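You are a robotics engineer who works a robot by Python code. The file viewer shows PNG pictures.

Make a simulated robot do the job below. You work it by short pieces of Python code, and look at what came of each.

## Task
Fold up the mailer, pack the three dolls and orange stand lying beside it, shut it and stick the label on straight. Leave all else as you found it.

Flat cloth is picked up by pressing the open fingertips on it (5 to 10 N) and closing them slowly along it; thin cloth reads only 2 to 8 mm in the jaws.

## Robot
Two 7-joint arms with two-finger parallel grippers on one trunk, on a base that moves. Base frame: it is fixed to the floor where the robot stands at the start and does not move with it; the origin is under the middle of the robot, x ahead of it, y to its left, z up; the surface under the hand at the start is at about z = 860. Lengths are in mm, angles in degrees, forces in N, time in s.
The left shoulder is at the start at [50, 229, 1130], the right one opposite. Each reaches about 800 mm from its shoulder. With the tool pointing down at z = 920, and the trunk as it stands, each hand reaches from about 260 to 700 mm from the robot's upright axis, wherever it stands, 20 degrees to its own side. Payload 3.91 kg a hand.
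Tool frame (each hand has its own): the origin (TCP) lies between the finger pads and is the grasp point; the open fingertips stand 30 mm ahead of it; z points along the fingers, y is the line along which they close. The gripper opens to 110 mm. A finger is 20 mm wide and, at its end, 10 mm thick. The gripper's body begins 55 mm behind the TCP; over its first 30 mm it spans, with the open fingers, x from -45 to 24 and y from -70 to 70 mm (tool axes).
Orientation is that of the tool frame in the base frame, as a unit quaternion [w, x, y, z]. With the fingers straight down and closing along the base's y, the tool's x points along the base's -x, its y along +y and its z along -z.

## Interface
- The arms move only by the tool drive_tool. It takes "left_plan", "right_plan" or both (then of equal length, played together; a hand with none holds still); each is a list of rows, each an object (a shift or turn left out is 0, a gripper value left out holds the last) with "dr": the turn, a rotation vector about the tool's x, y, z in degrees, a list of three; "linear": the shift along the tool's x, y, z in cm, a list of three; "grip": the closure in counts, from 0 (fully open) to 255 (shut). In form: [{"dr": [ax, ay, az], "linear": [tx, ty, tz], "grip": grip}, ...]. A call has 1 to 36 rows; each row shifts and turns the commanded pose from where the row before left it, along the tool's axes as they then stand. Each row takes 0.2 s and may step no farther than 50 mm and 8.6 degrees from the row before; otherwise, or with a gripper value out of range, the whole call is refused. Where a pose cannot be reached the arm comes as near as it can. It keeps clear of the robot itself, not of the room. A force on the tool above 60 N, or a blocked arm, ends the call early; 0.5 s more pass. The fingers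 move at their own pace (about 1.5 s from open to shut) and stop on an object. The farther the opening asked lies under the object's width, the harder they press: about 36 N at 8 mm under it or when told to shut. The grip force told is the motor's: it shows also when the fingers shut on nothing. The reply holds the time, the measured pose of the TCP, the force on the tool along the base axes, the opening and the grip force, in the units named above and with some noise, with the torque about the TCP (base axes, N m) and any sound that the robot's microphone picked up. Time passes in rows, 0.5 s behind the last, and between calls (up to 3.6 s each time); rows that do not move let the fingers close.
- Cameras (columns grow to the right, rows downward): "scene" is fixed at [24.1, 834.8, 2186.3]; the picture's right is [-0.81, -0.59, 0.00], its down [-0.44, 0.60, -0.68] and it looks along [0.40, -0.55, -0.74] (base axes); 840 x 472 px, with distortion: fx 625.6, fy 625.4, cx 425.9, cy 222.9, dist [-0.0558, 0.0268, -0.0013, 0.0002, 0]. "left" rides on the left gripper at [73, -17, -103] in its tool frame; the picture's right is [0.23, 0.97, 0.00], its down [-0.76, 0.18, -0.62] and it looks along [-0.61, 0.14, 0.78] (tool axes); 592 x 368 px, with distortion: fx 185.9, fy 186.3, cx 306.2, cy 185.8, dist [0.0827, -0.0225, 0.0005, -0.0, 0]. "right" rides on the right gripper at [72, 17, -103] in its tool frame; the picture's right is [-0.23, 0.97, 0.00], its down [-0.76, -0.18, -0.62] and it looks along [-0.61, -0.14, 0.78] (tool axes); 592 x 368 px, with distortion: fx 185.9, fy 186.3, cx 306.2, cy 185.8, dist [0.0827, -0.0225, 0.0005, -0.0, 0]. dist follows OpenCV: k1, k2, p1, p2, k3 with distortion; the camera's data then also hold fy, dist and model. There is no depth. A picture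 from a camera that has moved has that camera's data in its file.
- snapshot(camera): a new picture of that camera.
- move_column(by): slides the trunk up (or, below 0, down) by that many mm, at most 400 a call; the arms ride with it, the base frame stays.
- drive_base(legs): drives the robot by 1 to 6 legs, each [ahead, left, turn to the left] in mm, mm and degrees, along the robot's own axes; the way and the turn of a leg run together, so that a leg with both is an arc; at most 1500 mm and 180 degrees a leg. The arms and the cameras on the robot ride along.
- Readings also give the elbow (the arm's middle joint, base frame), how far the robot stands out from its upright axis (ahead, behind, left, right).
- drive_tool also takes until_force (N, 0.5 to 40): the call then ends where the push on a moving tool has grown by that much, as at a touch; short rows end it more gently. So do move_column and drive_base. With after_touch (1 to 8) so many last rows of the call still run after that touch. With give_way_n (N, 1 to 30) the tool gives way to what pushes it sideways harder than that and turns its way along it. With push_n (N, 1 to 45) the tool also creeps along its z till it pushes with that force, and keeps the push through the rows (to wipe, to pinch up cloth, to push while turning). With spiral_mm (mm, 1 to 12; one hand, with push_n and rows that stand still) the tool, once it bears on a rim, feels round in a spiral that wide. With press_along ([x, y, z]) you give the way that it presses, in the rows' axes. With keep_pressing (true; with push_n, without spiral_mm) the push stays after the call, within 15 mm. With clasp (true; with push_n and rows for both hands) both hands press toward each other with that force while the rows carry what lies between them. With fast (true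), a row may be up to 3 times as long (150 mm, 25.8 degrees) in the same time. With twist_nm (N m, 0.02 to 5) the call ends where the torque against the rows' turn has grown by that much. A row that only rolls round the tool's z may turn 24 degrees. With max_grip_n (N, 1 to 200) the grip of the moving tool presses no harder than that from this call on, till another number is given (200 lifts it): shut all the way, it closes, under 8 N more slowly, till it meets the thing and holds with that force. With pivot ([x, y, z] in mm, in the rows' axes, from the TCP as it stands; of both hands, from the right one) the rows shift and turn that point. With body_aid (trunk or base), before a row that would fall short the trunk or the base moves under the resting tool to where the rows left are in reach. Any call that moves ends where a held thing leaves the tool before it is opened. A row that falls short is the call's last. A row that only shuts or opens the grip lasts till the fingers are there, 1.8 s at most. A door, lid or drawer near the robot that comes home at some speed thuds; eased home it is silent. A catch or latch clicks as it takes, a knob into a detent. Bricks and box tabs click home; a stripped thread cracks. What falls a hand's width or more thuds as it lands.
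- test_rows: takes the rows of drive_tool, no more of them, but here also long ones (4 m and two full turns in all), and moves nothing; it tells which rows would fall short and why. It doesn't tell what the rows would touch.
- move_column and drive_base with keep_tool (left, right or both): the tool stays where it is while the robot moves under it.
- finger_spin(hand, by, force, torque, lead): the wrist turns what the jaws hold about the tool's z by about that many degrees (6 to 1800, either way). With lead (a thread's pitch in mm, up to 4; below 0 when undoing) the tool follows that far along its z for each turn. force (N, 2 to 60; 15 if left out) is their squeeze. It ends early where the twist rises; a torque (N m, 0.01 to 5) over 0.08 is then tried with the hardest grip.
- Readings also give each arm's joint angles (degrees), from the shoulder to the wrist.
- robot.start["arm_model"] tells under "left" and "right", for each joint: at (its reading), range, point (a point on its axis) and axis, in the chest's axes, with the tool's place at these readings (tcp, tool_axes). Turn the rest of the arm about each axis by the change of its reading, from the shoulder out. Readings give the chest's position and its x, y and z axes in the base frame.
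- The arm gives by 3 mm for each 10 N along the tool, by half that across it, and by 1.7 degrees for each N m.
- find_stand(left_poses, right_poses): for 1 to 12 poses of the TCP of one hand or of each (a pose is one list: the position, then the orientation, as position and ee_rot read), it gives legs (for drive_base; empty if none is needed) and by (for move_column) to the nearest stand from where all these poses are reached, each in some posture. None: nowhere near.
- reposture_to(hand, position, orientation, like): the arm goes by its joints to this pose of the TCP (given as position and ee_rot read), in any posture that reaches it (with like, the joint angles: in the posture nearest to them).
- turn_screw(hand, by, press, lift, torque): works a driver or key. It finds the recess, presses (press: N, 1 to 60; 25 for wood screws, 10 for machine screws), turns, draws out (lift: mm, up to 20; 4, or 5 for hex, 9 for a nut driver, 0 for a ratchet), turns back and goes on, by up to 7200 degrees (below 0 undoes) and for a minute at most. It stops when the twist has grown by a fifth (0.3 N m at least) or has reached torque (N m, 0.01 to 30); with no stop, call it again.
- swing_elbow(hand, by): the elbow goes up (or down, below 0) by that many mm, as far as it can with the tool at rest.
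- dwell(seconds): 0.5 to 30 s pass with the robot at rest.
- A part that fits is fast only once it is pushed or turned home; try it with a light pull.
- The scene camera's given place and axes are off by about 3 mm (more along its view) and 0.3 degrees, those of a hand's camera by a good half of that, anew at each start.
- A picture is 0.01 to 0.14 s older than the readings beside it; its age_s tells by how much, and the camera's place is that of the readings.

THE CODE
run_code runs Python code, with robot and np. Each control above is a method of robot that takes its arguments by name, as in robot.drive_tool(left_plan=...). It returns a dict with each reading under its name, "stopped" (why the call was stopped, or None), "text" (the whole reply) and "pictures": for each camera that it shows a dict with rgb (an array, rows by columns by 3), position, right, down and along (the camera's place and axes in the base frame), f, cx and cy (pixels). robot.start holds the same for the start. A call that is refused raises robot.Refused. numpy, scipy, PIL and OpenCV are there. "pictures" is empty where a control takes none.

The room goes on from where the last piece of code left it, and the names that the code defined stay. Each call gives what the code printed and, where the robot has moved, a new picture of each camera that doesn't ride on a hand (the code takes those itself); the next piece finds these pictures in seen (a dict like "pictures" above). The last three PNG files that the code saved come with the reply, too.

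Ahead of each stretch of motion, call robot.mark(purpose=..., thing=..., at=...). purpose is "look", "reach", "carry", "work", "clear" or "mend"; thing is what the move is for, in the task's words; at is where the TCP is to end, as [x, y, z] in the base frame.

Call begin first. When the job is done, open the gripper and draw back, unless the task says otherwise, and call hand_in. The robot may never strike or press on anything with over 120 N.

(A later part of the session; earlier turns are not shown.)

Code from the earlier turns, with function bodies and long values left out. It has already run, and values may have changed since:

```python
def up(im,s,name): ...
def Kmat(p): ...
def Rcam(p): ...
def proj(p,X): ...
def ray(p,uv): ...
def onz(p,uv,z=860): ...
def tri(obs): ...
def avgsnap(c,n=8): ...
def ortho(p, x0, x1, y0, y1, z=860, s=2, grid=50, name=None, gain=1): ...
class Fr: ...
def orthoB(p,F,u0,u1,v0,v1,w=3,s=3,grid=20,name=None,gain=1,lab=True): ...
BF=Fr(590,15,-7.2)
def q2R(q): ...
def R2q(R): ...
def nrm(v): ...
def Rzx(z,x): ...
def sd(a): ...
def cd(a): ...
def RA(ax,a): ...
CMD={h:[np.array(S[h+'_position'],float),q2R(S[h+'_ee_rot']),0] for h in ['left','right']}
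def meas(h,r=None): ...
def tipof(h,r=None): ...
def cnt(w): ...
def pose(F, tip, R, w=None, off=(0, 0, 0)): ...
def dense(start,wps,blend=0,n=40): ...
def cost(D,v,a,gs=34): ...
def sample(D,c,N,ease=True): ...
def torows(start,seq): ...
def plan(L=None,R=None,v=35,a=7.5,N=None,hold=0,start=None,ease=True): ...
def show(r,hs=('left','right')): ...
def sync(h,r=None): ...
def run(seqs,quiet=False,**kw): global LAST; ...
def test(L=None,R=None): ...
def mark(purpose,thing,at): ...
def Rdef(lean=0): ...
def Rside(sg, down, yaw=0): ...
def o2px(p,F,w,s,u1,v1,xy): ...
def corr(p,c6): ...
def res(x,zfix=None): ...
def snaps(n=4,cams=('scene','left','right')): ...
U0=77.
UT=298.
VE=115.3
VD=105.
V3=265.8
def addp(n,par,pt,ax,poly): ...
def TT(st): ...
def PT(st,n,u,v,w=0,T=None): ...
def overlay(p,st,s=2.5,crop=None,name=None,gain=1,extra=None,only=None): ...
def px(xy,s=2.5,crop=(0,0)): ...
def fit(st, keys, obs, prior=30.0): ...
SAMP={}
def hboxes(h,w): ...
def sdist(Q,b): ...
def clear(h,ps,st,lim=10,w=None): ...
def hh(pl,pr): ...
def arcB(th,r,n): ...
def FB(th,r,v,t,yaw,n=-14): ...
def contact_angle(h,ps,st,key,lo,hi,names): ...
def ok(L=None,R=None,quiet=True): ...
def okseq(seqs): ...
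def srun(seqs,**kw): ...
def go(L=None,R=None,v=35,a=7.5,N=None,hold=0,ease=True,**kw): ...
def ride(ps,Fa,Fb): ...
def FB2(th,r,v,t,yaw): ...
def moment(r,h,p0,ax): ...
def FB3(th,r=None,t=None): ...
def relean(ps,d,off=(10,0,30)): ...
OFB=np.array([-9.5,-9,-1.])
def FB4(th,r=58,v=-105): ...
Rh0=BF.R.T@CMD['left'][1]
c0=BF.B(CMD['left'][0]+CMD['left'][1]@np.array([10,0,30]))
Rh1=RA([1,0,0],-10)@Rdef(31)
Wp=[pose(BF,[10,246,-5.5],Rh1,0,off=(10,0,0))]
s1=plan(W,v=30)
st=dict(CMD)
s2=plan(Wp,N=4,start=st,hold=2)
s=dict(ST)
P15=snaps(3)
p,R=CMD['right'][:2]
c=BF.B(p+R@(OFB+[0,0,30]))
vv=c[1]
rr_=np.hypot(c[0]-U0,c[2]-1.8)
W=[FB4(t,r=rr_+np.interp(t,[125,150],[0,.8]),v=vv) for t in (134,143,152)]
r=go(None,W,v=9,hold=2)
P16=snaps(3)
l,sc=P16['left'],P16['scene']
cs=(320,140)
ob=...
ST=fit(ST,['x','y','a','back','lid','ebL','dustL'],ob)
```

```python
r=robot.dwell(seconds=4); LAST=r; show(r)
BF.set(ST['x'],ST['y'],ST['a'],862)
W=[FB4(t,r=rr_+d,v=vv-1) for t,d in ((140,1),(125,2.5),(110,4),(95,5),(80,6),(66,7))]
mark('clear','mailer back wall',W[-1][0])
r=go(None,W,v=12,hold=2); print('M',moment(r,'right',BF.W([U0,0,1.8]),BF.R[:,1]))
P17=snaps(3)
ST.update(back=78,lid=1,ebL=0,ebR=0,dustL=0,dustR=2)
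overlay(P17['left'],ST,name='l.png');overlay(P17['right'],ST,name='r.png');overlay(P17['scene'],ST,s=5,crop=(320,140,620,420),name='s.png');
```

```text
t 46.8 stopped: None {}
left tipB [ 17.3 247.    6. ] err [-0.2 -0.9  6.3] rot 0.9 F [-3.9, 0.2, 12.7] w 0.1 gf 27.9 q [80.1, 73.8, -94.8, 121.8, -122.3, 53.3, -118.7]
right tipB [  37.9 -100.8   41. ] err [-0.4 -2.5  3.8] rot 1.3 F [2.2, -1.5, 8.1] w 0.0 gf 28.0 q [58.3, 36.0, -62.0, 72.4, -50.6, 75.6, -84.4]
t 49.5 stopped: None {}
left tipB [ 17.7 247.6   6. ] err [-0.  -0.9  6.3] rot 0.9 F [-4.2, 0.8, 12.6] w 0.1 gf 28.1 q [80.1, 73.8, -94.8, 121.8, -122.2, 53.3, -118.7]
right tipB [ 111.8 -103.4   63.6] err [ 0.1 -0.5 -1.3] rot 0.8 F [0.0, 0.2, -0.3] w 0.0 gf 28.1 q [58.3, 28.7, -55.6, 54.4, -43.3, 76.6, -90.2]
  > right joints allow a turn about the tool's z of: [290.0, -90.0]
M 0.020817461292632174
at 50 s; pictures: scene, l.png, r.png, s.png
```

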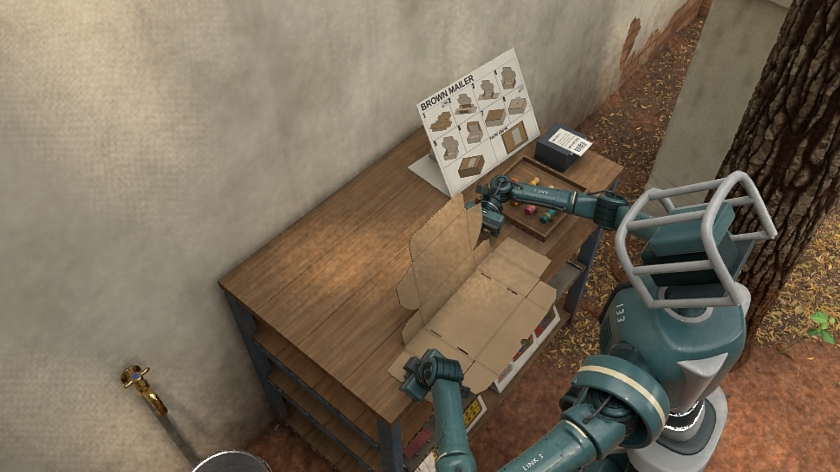

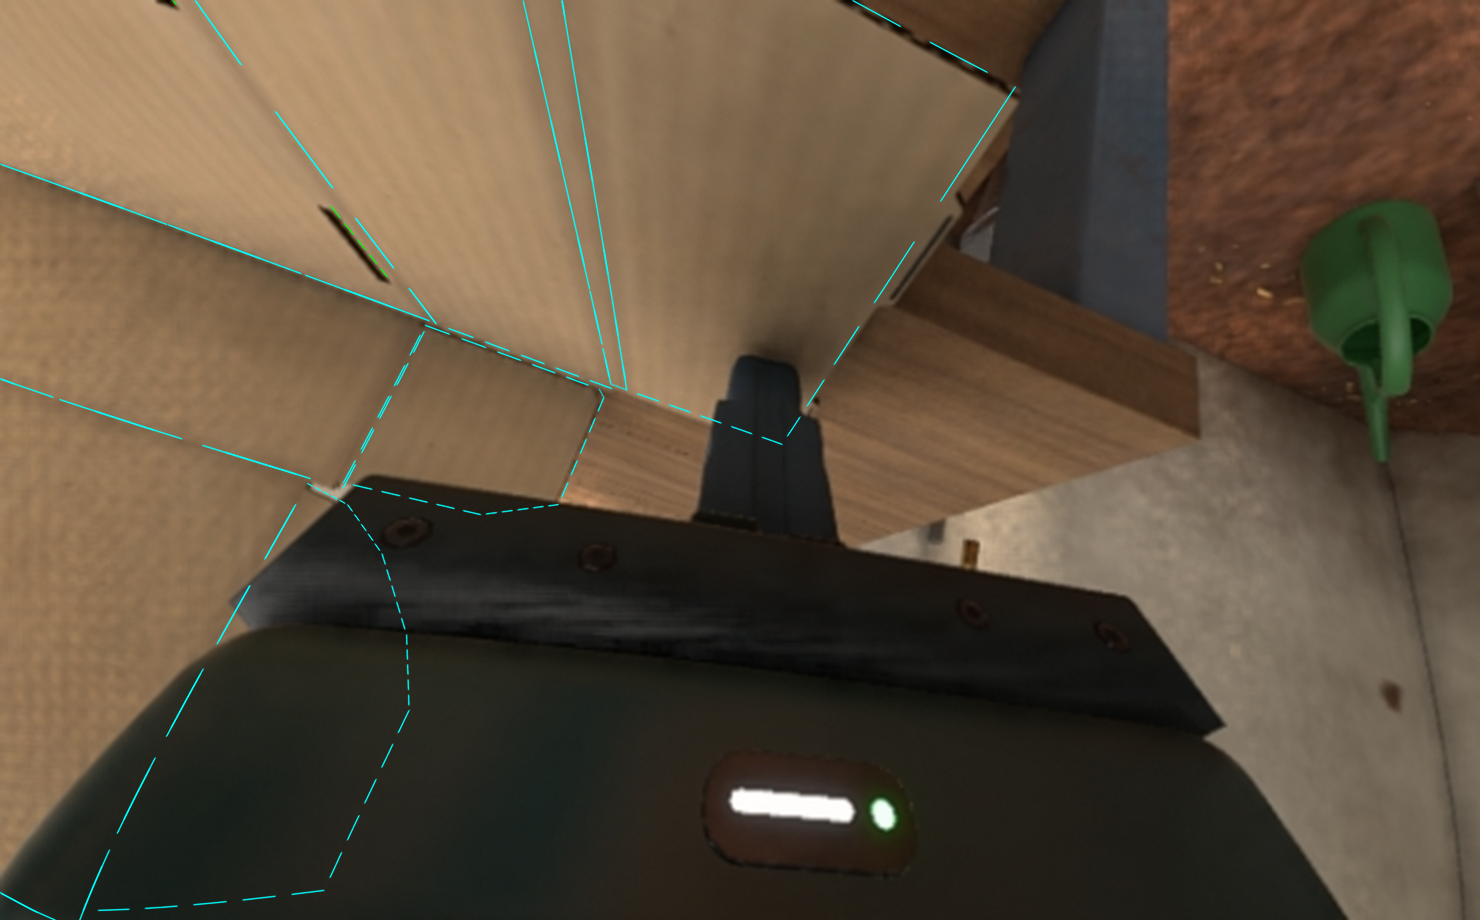

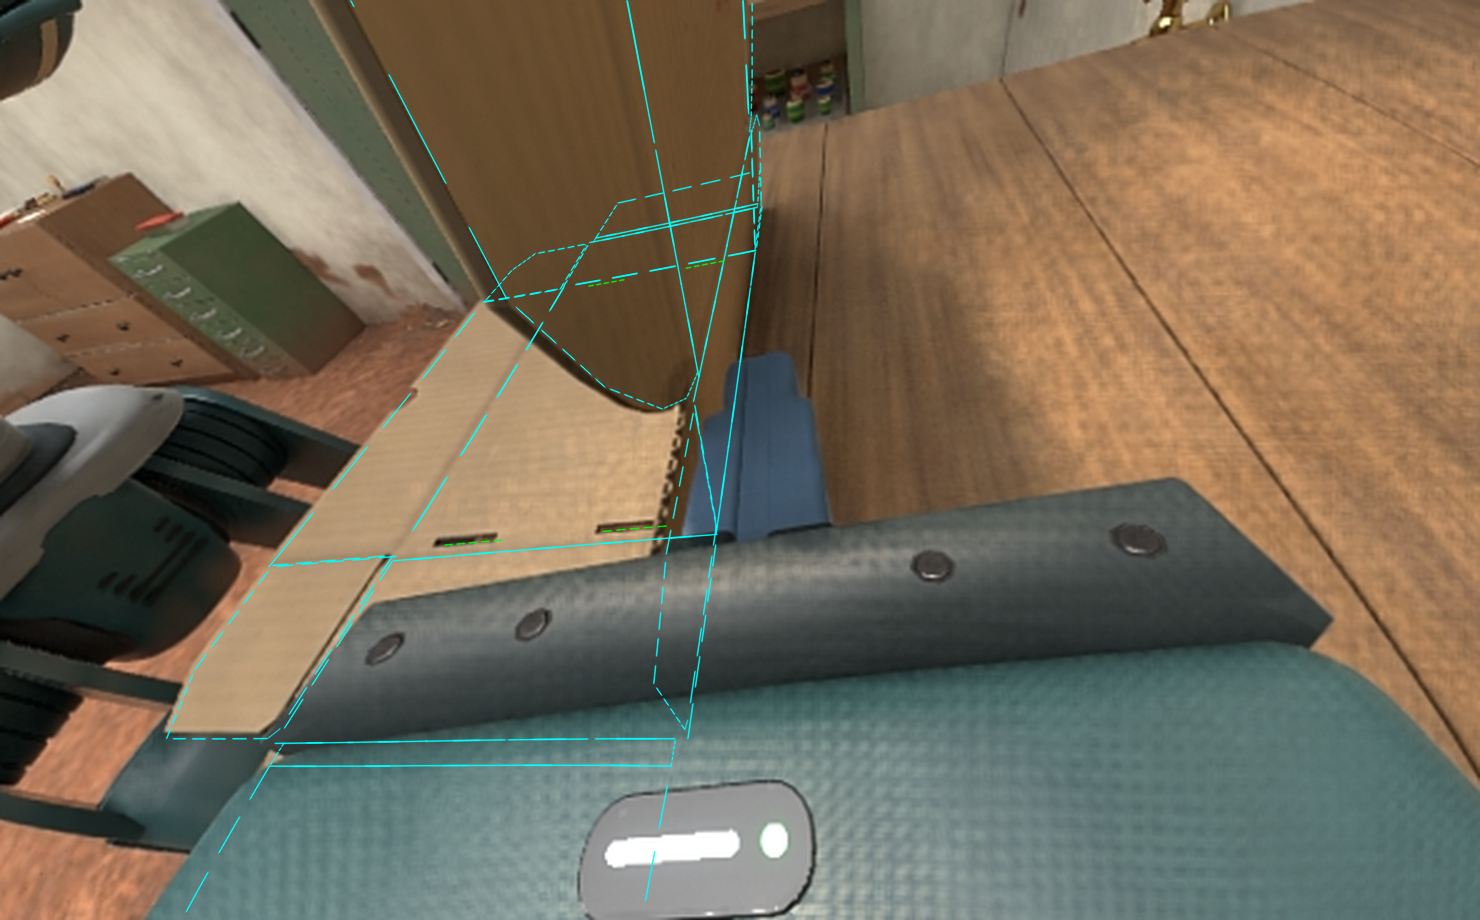

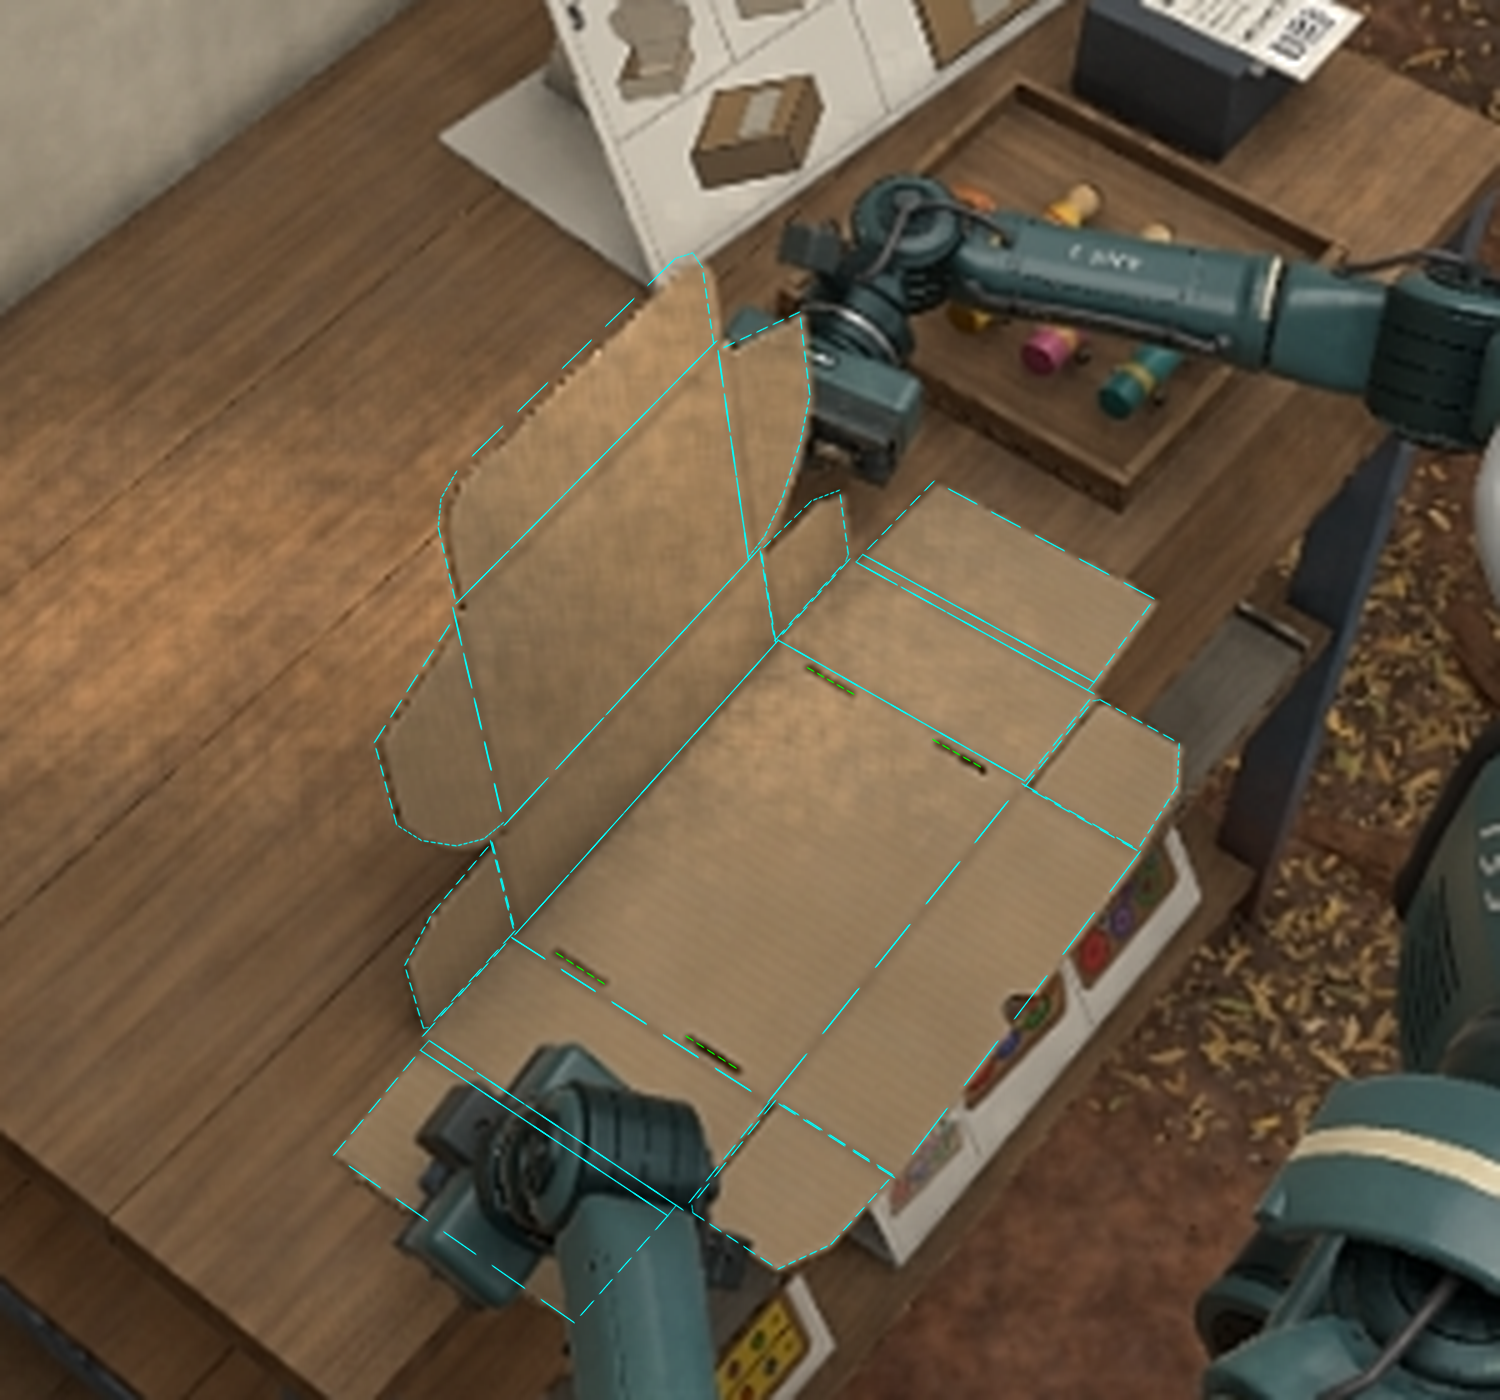

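```python
ST.update(back=80,lid=0.5,dustR=1,ebR=0,ebL=0)
def mind(h,ps,st,pans,parts=('tip','fin'),T=None):
    T=T or TT(st); w=110*(1-ps[2]/255); B=hboxes(h,w); best=(1e9,)
    for n in pans:
        Q=(SAMP[n]@T[n][0].T+T[n][1]-ps[0])@ps[1]
        for k,b in B.items():
            if k.startswith(parts):
                d=sdist(Q,b); i=d.argmin()
                if d[i]<best[0]: best=(float(d[i]),k,n,tuple(int(x) for x in SAMP[n][i,:2]))
    return best
def seat(h,ps,st,pans,dirn,gap=0.9,parts=('tip','fin')):
    # slide the pose along dirn, from 25 mm off, till the fingers touch the panels
    q=[ps[0]-25*dirn,ps[1],ps[2]]; T=TT(st)
    for i in range(60):
        d=mind(h,q,st,pans,parts,T)
        if abs(d[0]-gap)<0.15: break
        q[0]=q[0]+dirn*min(d[0]-gap,4)
    return q,d
def earpose(h,ear,st,r_,d_,Rb,w=0):
    su=1 if ear[1]=='b' else -1; sv=1 if ear[2]=='L' else -1
    Re,te=TT(st)[ear]; c=Re@np.array([su*(U0+r_),sv*(VE+d_),-10])+te
    Rw=BF.R@Rb; return seat(h,[c-30*Rw[:,2],Rw,cnt(w)],st,[ear],Re[:,2])
def others(h,ps,st,skip=(),lim=10): return [x for x in clear(h,ps,st,lim=lim) if not (x[1][:3] in('tip','fin') and x[2] in skip)][:3]
W=[];SS=[]
for phi,th,t,yaw in [(-7,80,30,2),(10,84,32,0),(30,86,35,-6),(55,85,40,-14),(80,83,44,-22),(105,81,47,-28),(125,80,50,-30),(141,79,52,-30)]:
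    s=dict(ST); s.update(ebR=phi,back=th)
    q,d=earpose('right','ebR',s,np.interp(phi,[0,140],[22,26]),52,Rside(1,t,yaw)); W.append(q); SS.append(s)
    print(phi,BF.B(q[0]+30*q[1][:,2]).round(),d,others('right',q,s,('ebR',)),BF.B(q[0]-190*q[1][:,2]).round())
Wa=[pose(BF,[112,-150,52],Rside(1,20,6),0)]
s1=plan(None,Wa+W[:1],v=20)
print([others('right',q,ST,lim=5) for q in s1['right']]); print(ok(R=Wa+W))
```

```text
-7 [ 110. -164.   18.] (0.9277514099575432, 'fin-', 'ebR', (121, -188)) [] [ 117. -354.  128.]
10 [  87. -169.   23.] (0.9463934409807813, 'fin-', 'ebR', (119, -188)) [] [  87. -356.  140.]
30 [  64. -167.   26.] (1.0408964842721673, 'tip-', 'ebR', (107, -168)) [] [  45. -346.  152.]
55 [  44. -155.   28.] (1.0342346723683704, 'tip-', 'ebR', (107, -172)) [] [   3. -319.  170.]
80 [  31. -136.   32.] (0.9840305740096195, 'tip-', 'ebR', (107, -172)) [] [ -28. -283.  185.]
105 [  29. -112.   35.] (1.0298744103844906, 'tip-', 'ebR', (107, -176)) [] [ -42. -244.  196.]
125 [ 35. -93.  35.] (0.9609086805714953, 'tip+', 'ebR', (111, -160)) [] [ -36. -215.  204.]
141 [ 42. -81.  35.] (1.0325963837669483, 'tip+', 'ebR', (111, -164)) [] [ -26. -199.  208.]
[[], [], [], [], [], []]
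True
at 50 s; pictures: scene
```

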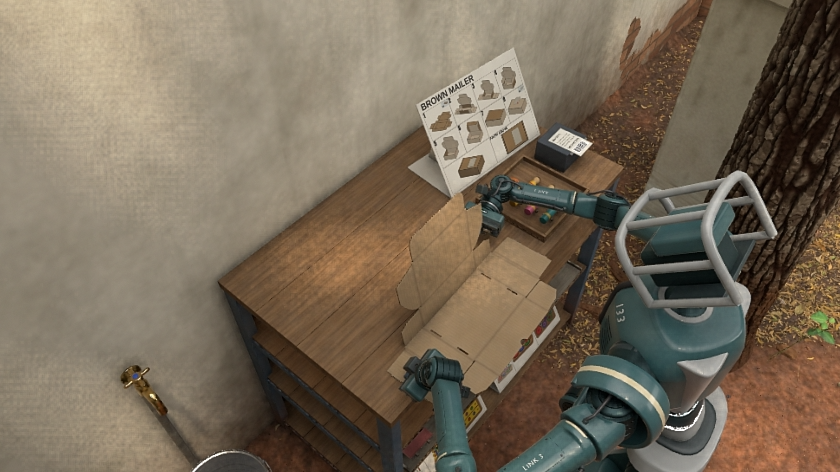

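```python
W=[];SS=[]
for phi,th,t,yaw in [(-7,80,29,9),(10,85,30,7),(30,88,33,0),(55,86,38,-12),(80,83,43,-22),(105,81,47,-28),(125,79,50,-30),(140,78,52,-30)]:
    s=dict(ST); s.update(ebR=phi,back=th)
    q,d=earpose('right','ebR',s,np.interp(phi,[0,30,140],[18,15,15]),np.interp(phi,[0,30,140],[58,54,53]),Rside(1,t,yaw)); W.append(q); SS.append(s)
    print(phi,BF.B(q[0]+30*q[1][:,2]).round(),d,others('right',q,s,('ebR',)),BF.B(q[0]-190*q[1][:,2]).round())
Wa=[pose(BF,[112,-152,48],Rside(1,20,9),0)]
Hp=[CMD['left'][0]+[0,0,-6],CMD['left'][1],255]
s1=plan([Hp],Wa+W[:1],v=20); st={h:s1[h][-1] for h in s1}; s2=plan([Hp],W[1:4],v=11,start=st,hold=1)
seq={h:s1[h]+s2[h] for h in s1}
mark('work','mailer right rear ear',W[3][0])
r=srun(seq)
P18=snaps(3)
overlay(P18['left'],SS[3],name='l.png');overlay(P18['right'],SS[3],name='r.png');overlay(P18['scene'],SS[3],s=5,crop=(320,140,620,420),name='s.png');
```

```text
-7 [ 101. -171.   16.] (0.909633659793462, 'tip-', 'ebR', (111, -188)) [(7.8, 'tip+', 'table'), (7.8, 'tip-', 'table')] [ 131. -361.  122.]
10 [  81. -173.   18.] (0.9636011906204921, 'tip-', 'ebR', (99, -172)) [(9.6, 'tip-', 'outR', (77, -179))] [ 104. -362.  128.]
30 [  61. -168.   17.] (0.942524297137993, 'tip-', 'ebR', (99, -172)) [(8.8, 'tip+', 'outR', (66, -173)), (8.8, 'tip-', 'outR', (54, -173)), (9.7, 'tip+', 'table')] [  61. -353.  137.]
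55 [  42. -157.   19.] (0.946519488487305, 'tip-', 'ebR', (99, -172)) [] [   6. -326.  155.]
80 [  29. -136.   23.] (1.0133326208145772, 'tip-', 'ebR', (99, -176)) [] [ -32. -285.  173.]
105 [  26. -110.   25.] (1.018314655093123, 'tip-', 'ebR', (99, -176)) [] [ -44. -243.  186.]
125 [ 33. -92.  26.] (0.9406878222785124, 'tip+', 'ebR', (99, -168)) [] [ -38. -214.  194.]
140 [ 40. -81.  25.] (0.9854200448717769, 'tip+', 'ebR', (99, -164)) [] [ -28. -198.  198.]
t 52.9 stopped: None {}
left tipB [ 17.8 247.5   5.9] err [-0.1 -0.8 12. ] rot 1.2 F [-2.7, 1.7, 21.4] w 0.1 gf 27.5 q [79.7, 74.1, -94.7, 121.9, -122.8, 52.6, -118.2]
right tipB [  42.2 -155.8   17.9] err [ 0.4  0.9 -1.7] rot 0.8 F [1.8, 1.2, 0.2] w 0.0 gf 28.2 q [56.6, 55.0, -66.9, 98.9, -70.1, 48.5, -52.0]
  > left joints allow a turn about the tool's z of: [60.0, -300.0]
  > right joints allow a turn about the tool's z of: [280.0, -120.0]
at 53 s; pictures: scene, l.png, r.png, s.png
```

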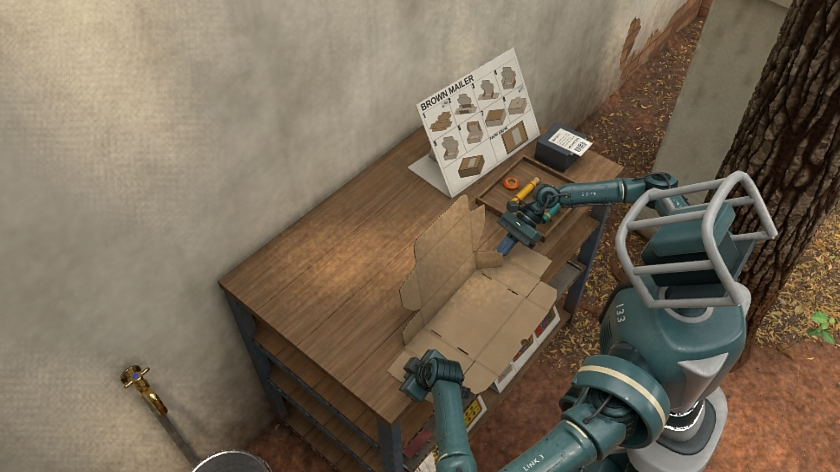

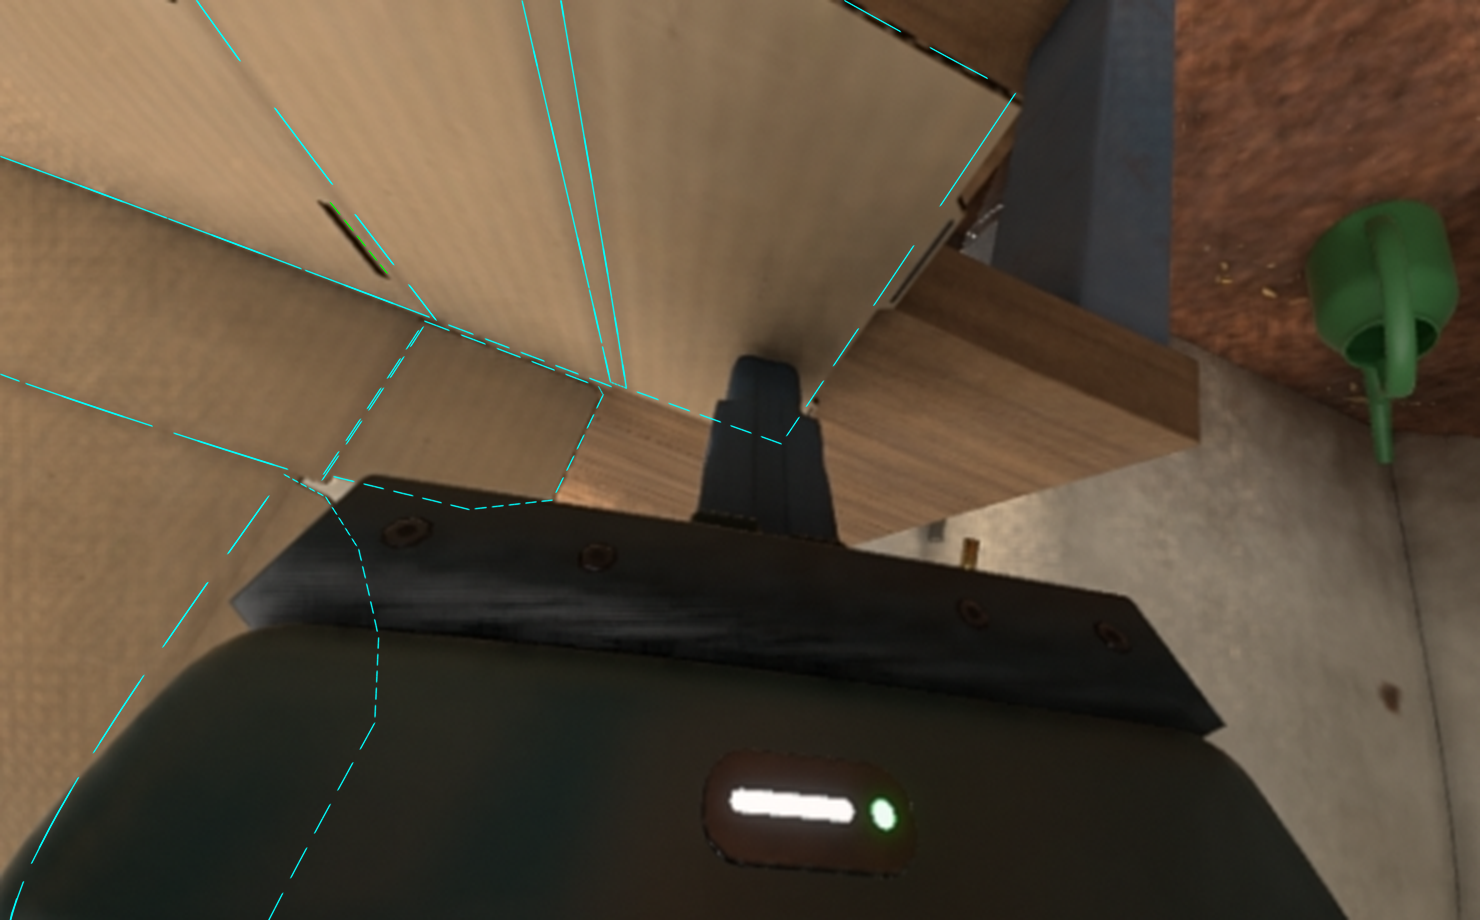

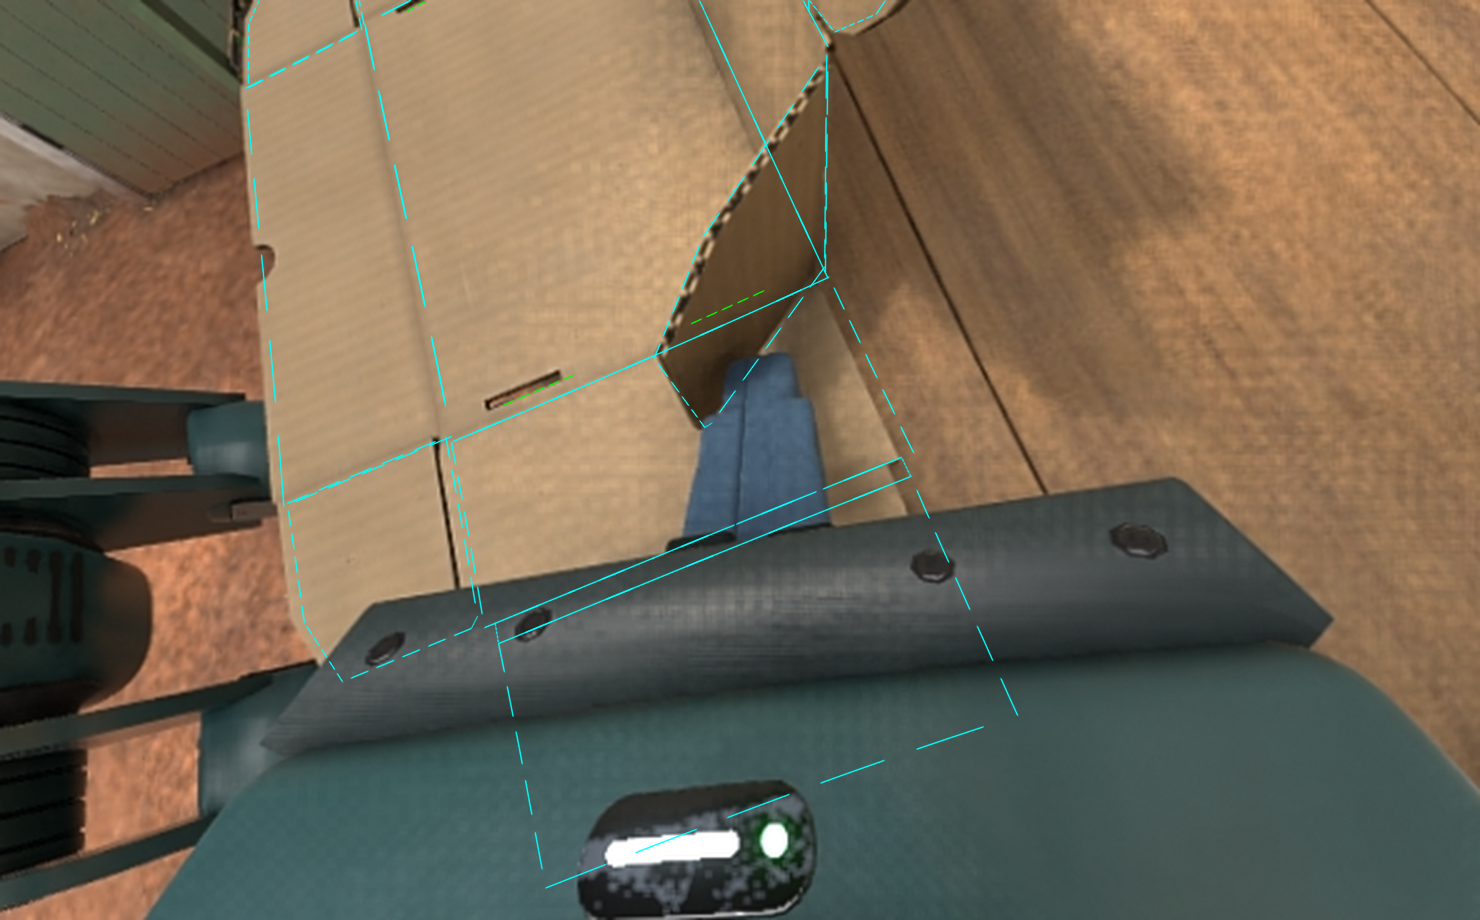

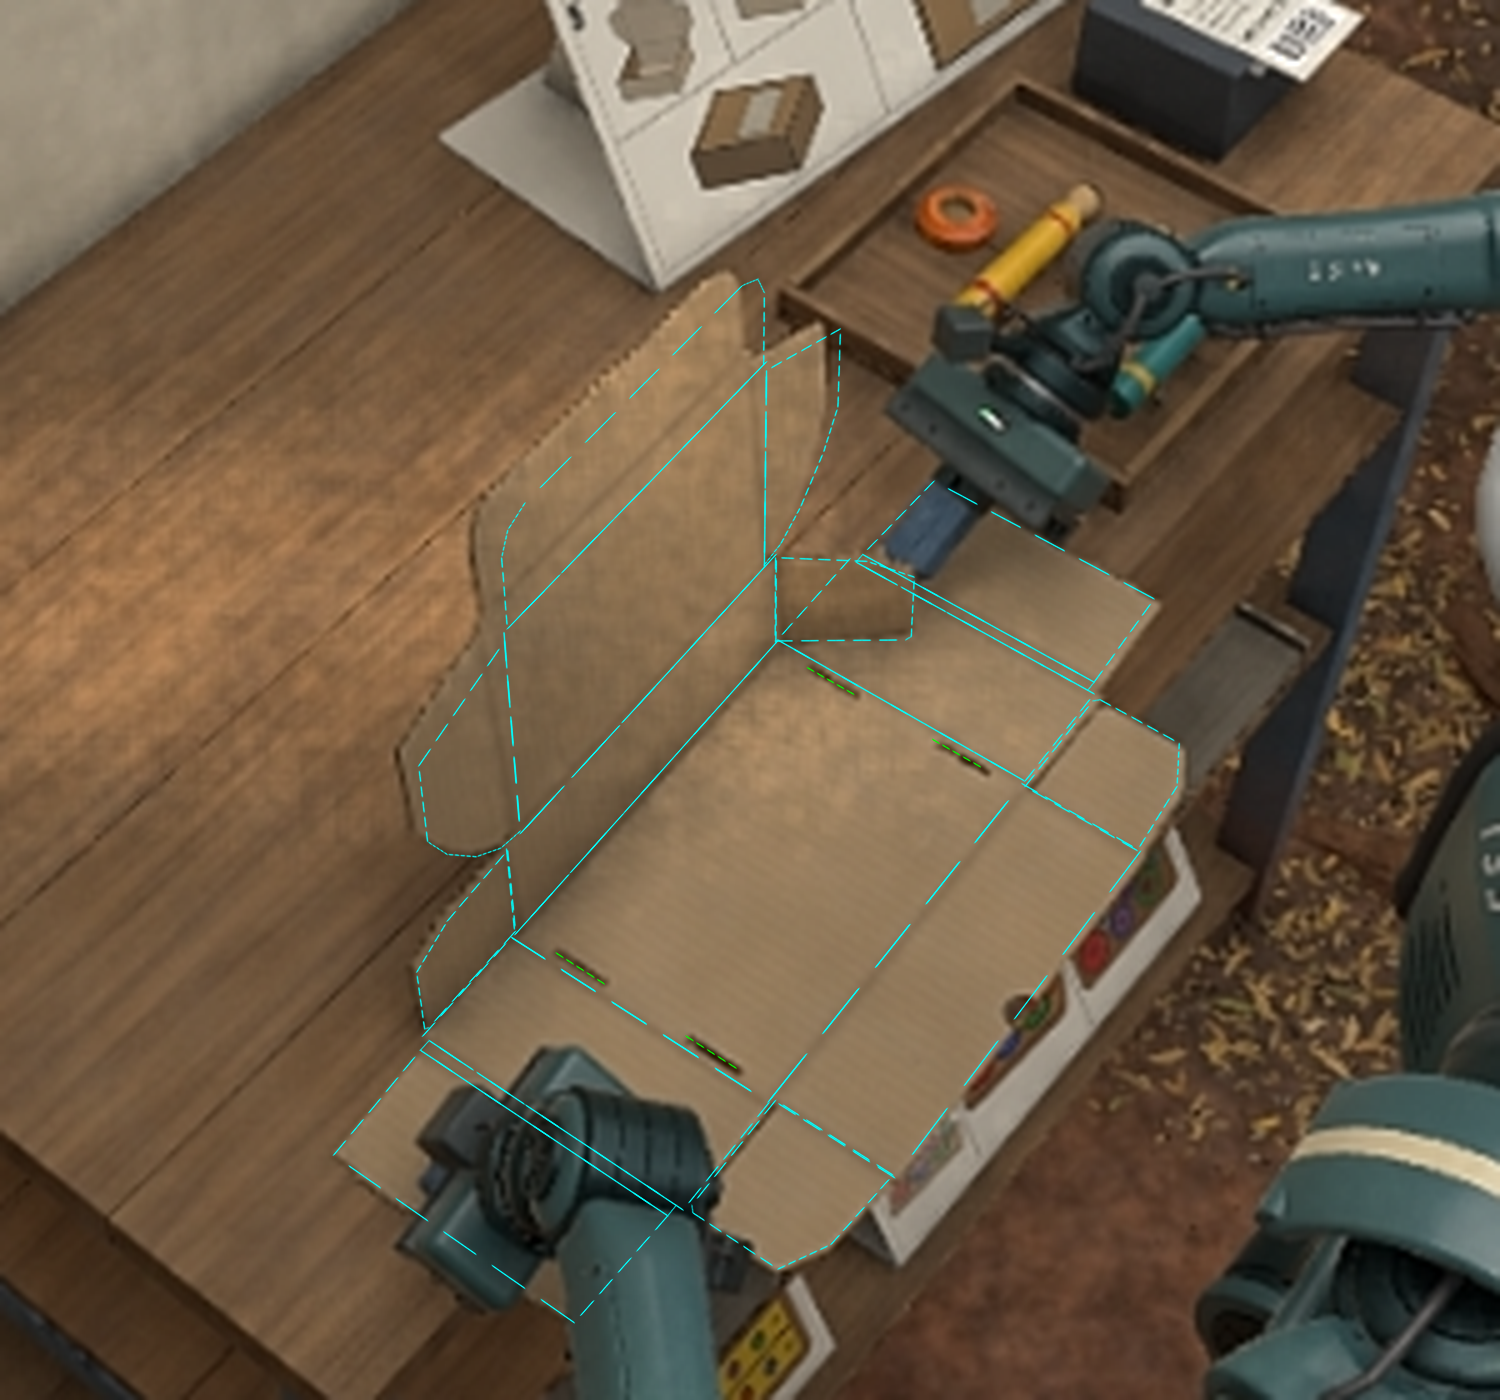

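```python
ST.update(x=452.9,y=33.1,a=-1.2,back=83,ebR=55); BF.set(ST['x'],ST['y'],ST['a'],862)
W=[];SS=[]
for phi,th,t,yaw in [(80,82,43,-22),(105,80,47,-28),(125,79,50,-32),(146,78,52,-34)]:
    s=dict(ST); s.update(ebR=phi,back=th)
    q,d=earpose('right','ebR',s,15,53,Rside(1,t,yaw)); W.append(q); SS.append(s)
    print(phi,BF.B(q[0]+30*q[1][:,2]).round(),d,others('right',q,s,('ebR',)))
mark('work','mailer right rear ear',W[-1][0])
r=go(None,W,v=12,hold=5)
P19=snaps(3)
overlay(P19['right'],SS[-1],name='r.png');overlay(P19['scene'],SS[-1],s=5,crop=(320,140,620,420),name='s.png');
```

```text
80 [  29. -136.   24.] (0.9638587181101926, 'tip-', 'ebR', (99, -176)) []
105 [  27. -110.   26.] (1.0337432931621535, 'tip-', 'ebR', (99, -176)) []
125 [ 33. -92.  26.] (1.0081089828613123, 'tip+', 'ebR', (99, -168)) []
146 [ 43. -77.  24.] (0.9835614390823864, 'tip+', 'ebR', (99, -164)) []
t 55.9 stopped: None {}
left tipB [ 17.8 247.7   5.9] err [-0.1 -0.8 12. ] rot 1.3 F [-2.2, 1.6, 20.7] w 0.1 gf 28.5 q [79.8, 74.1, -94.7, 122.0, -122.9, 52.6, -118.1]
right tipB [ 43.3 -76.5  24.1] err [-0.1 -0.  -0.5] rot 0.9 F [-1.0, -0.4, 0.9] w 0.0 gf 28.3 q [68.9, 42.3, -78.0, 110.5, -114.0, 55.2, 14.3]
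  > right joints allow a turn about the tool's z of: [200.0, -230.0]
at 56 s; pictures: scene, r.png, s.png
```

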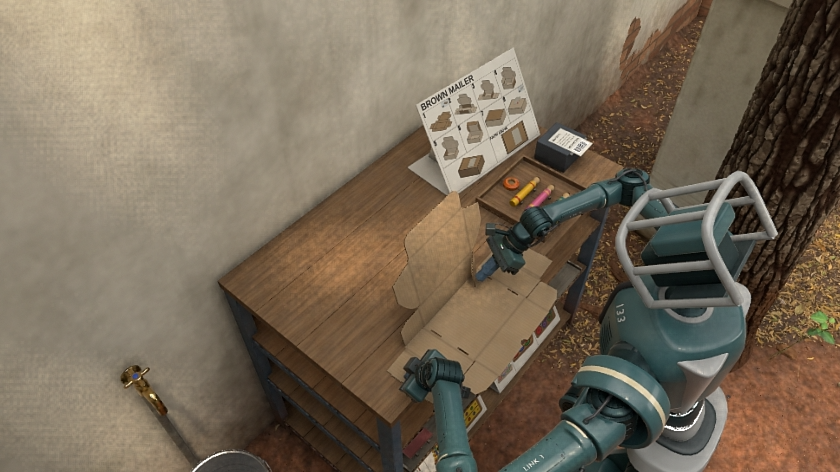

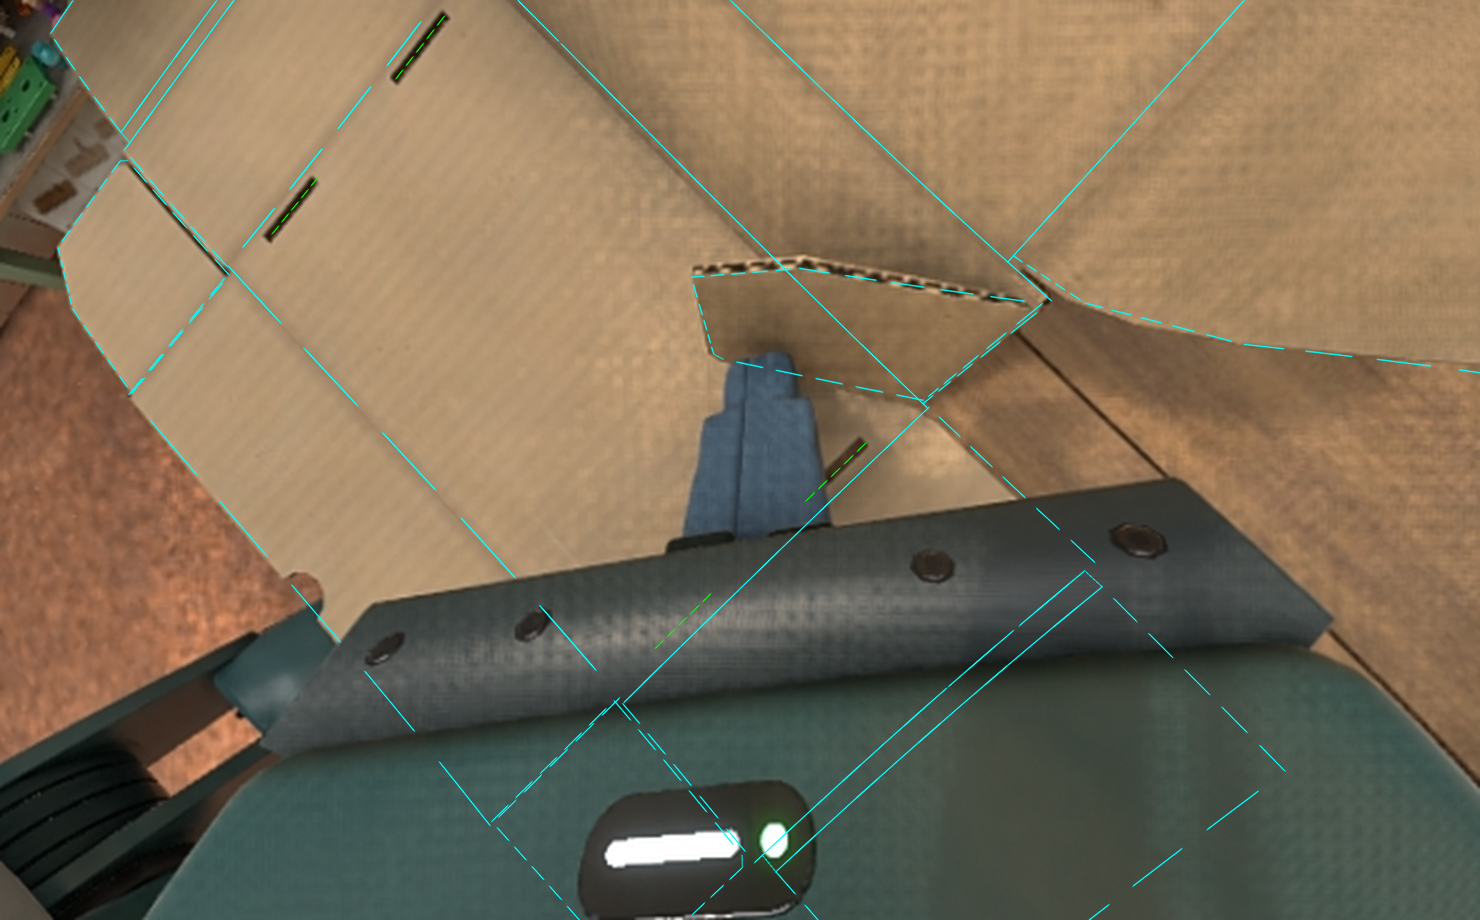

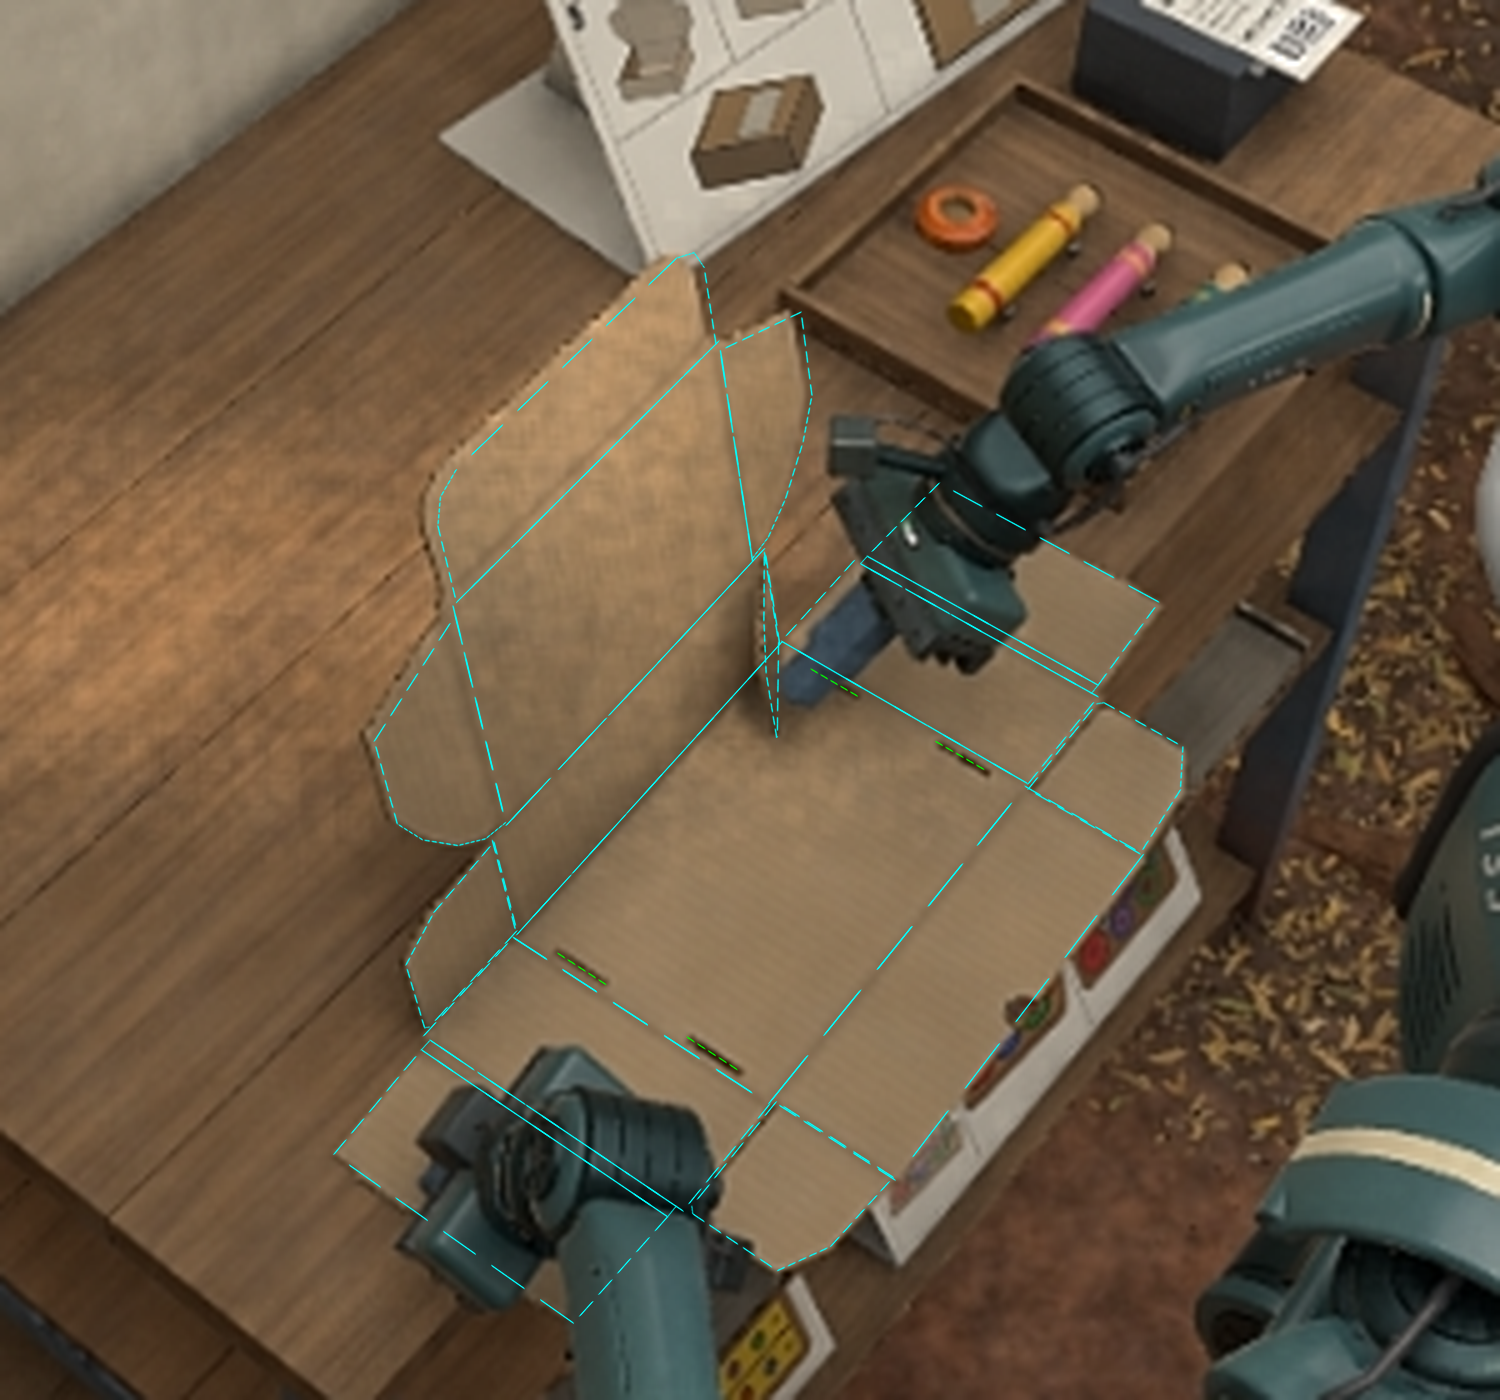

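```python
s=dict(ST); s.update(ebR=163,back=75)
q1,d=earpose('right','ebR',s,15,53,Rside(1,52,-38)); print(BF.B(q1[0]+30*q1[1][:,2]).round(),d,others('right',q1,s,('ebR',)))
W=[]
for phi,dd,t,yaw in [(140,58,54,-30),(115,66,56,-20),(100,76,58,-12)]:
    s=dict(ST); s.update(ebR=phi,back=79)
    q,d=earpose('right','ebR',s,17,dd,Rside(1,t,yaw)); W.append(q); print(phi,BF.B(q[0]+30*q[1][:,2]).round(),d,others('right',q,s,('ebR',)))
OFH=(-9.5,0,0)
W+=[pose(BF,[-17,-108,30],Rside(1,60,-8),0),pose(BF,[-16,-62,27],Rside(1,60,-3),0),pose(BF,[3,-20,10],Rside(1,60,4),0,off=OFH)]
Fh=pose(BF,[5,-17,-9],Rside(1,60,4),0,off=OFH)
s=dict(ST); s.update(ebR=88,back=80)
for q in plan(None,W[-3:],v=15,start={'right':W[2]})['right']: print(others('right',q,s,('base',),lim=12))
s1=plan(None,[q1],N=3,hold=4); s2=plan(None,W,v=20,start={'right':s1['right'][-1]}); s3=plan(None,[Fh],N=4,hold=1,start={'right':s2['right'][-1]})
print(okseq({'right':s1['right']+s2['right']+s3['right']}))
```

```text
[ 56. -68.  23.] (0.9932385062074942, 'tip+', 'ebR', (99, -164)) []
140 [ 36. -77.  27.] (0.9618154062041153, 'tip+', 'ebR', (103, -168)) []
115 [ 18. -95.  31.] (0.9679390204289346, 'tip-', 'ebR', (99, -184)) []
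100 [   5. -111.   33.] (0.9933090404074371, 'tip+', 'ebR', (99, -188)) []
[(0.1, 'fin+', 'ebR', (121, -188)), (0.9, 'tip+', 'ebR', (91, -188)), (10.7, 'tip-', 'ebR', (87, -188))]
[(11.8, 'fin+', 'ebR', (115, -188))]
[]
[]
[]
[(12.0, 'body', 'ebR', (142, -163))]
[(7.1, 'motor', 'ebR', (134, -179))]
[(7.5, 'motor', 'ebR', (137, -173))]
[(11.9, 'tip+', 'table'), (11.9, 'tip-', 'table')]
[(10.4, 'tip+', 'table'), (10.4, 'tip-', 'table')]
True
at 56 s; pictures: scene
```

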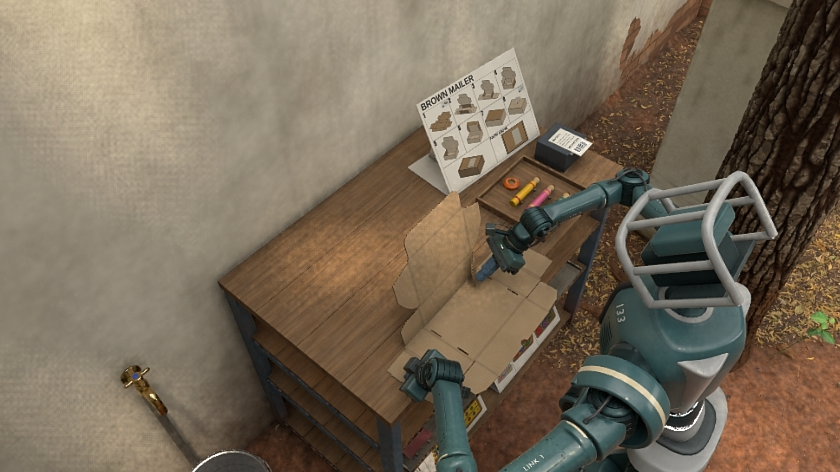

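```python
W=W[:3]+[pose(BF,[-17,-108,31],Rside(1,61,-8),0),pose(BF,[-16,-62,30],Rside(1,64,-3),0),pose(BF,[3,-14,11],Rside(1,65,4),0,off=OFH)]
Fh=pose(BF,[5,-12,-9],Rside(1,65,4),0,off=OFH)
s1=plan(None,[q1],N=3,hold=4)
mark('work','mailer right rear ear',q1[0]); r=srun(s1)
s2=plan(None,W,v=20); s3=plan(None,[Fh],N=4,hold=1,start={'right':s2['right'][-1]})
mark('reach','mailer base',Fh[0]); r=srun({'right':s2['right']+s3['right']})
P20=snaps(3); ST.update(ebR=88,back=80)
overlay(P20['left'],ST,name='l.png');overlay(P20['right'],ST,name='r.png');overlay(P20['scene'],ST,s=5,crop=(320,140,620,420),name='s.png');
```

```text
t 57.4 stopped: None {}
left tipB [ 17.8 247.7   5.9] err [-0.1 -0.8 12. ] rot 1.3 F [-1.9, 1.3, 21.3] w 0.1 gf 27.6 q [79.7, 74.1, -94.7, 121.9, -122.9, 52.6, -118.1]
right tipB [ 57.1 -67.1  22.4] err [ 0.8  0.4 -0.6] rot 0.6 F [-1.5, -0.5, 0.0] w 0.0 gf 27.9 q [69.8, 39.1, -79.0, 108.0, -117.3, 56.1, 19.9]
  > right joints allow a turn about the tool's z of: [200.0, -240.0]
t 60.9 stopped: None {}
left tipB [ 17.8 247.6   6. ] err [-0.2 -0.9 12. ] rot 1.5 F [0.0, 1.9, 19.3] w 0.1 gf 28.0 q [79.9, 74.1, -94.6, 121.9, -122.8, 52.7, -118.2]
right tipB [ 4.7 -3.4  4. ] err [-0.  -0.5  8.7] rot 1.3 F [-4.8, -5.6, 19.0] w 0.0 gf 27.4 q [75.7, 24.0, -83.0, 93.1, -92.0, 68.1, -26.3]
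  > right joints allow a turn about the tool's z of: [200.0, -140.0]
at 61 s; pictures: scene, l.png, r.png, s.png
```

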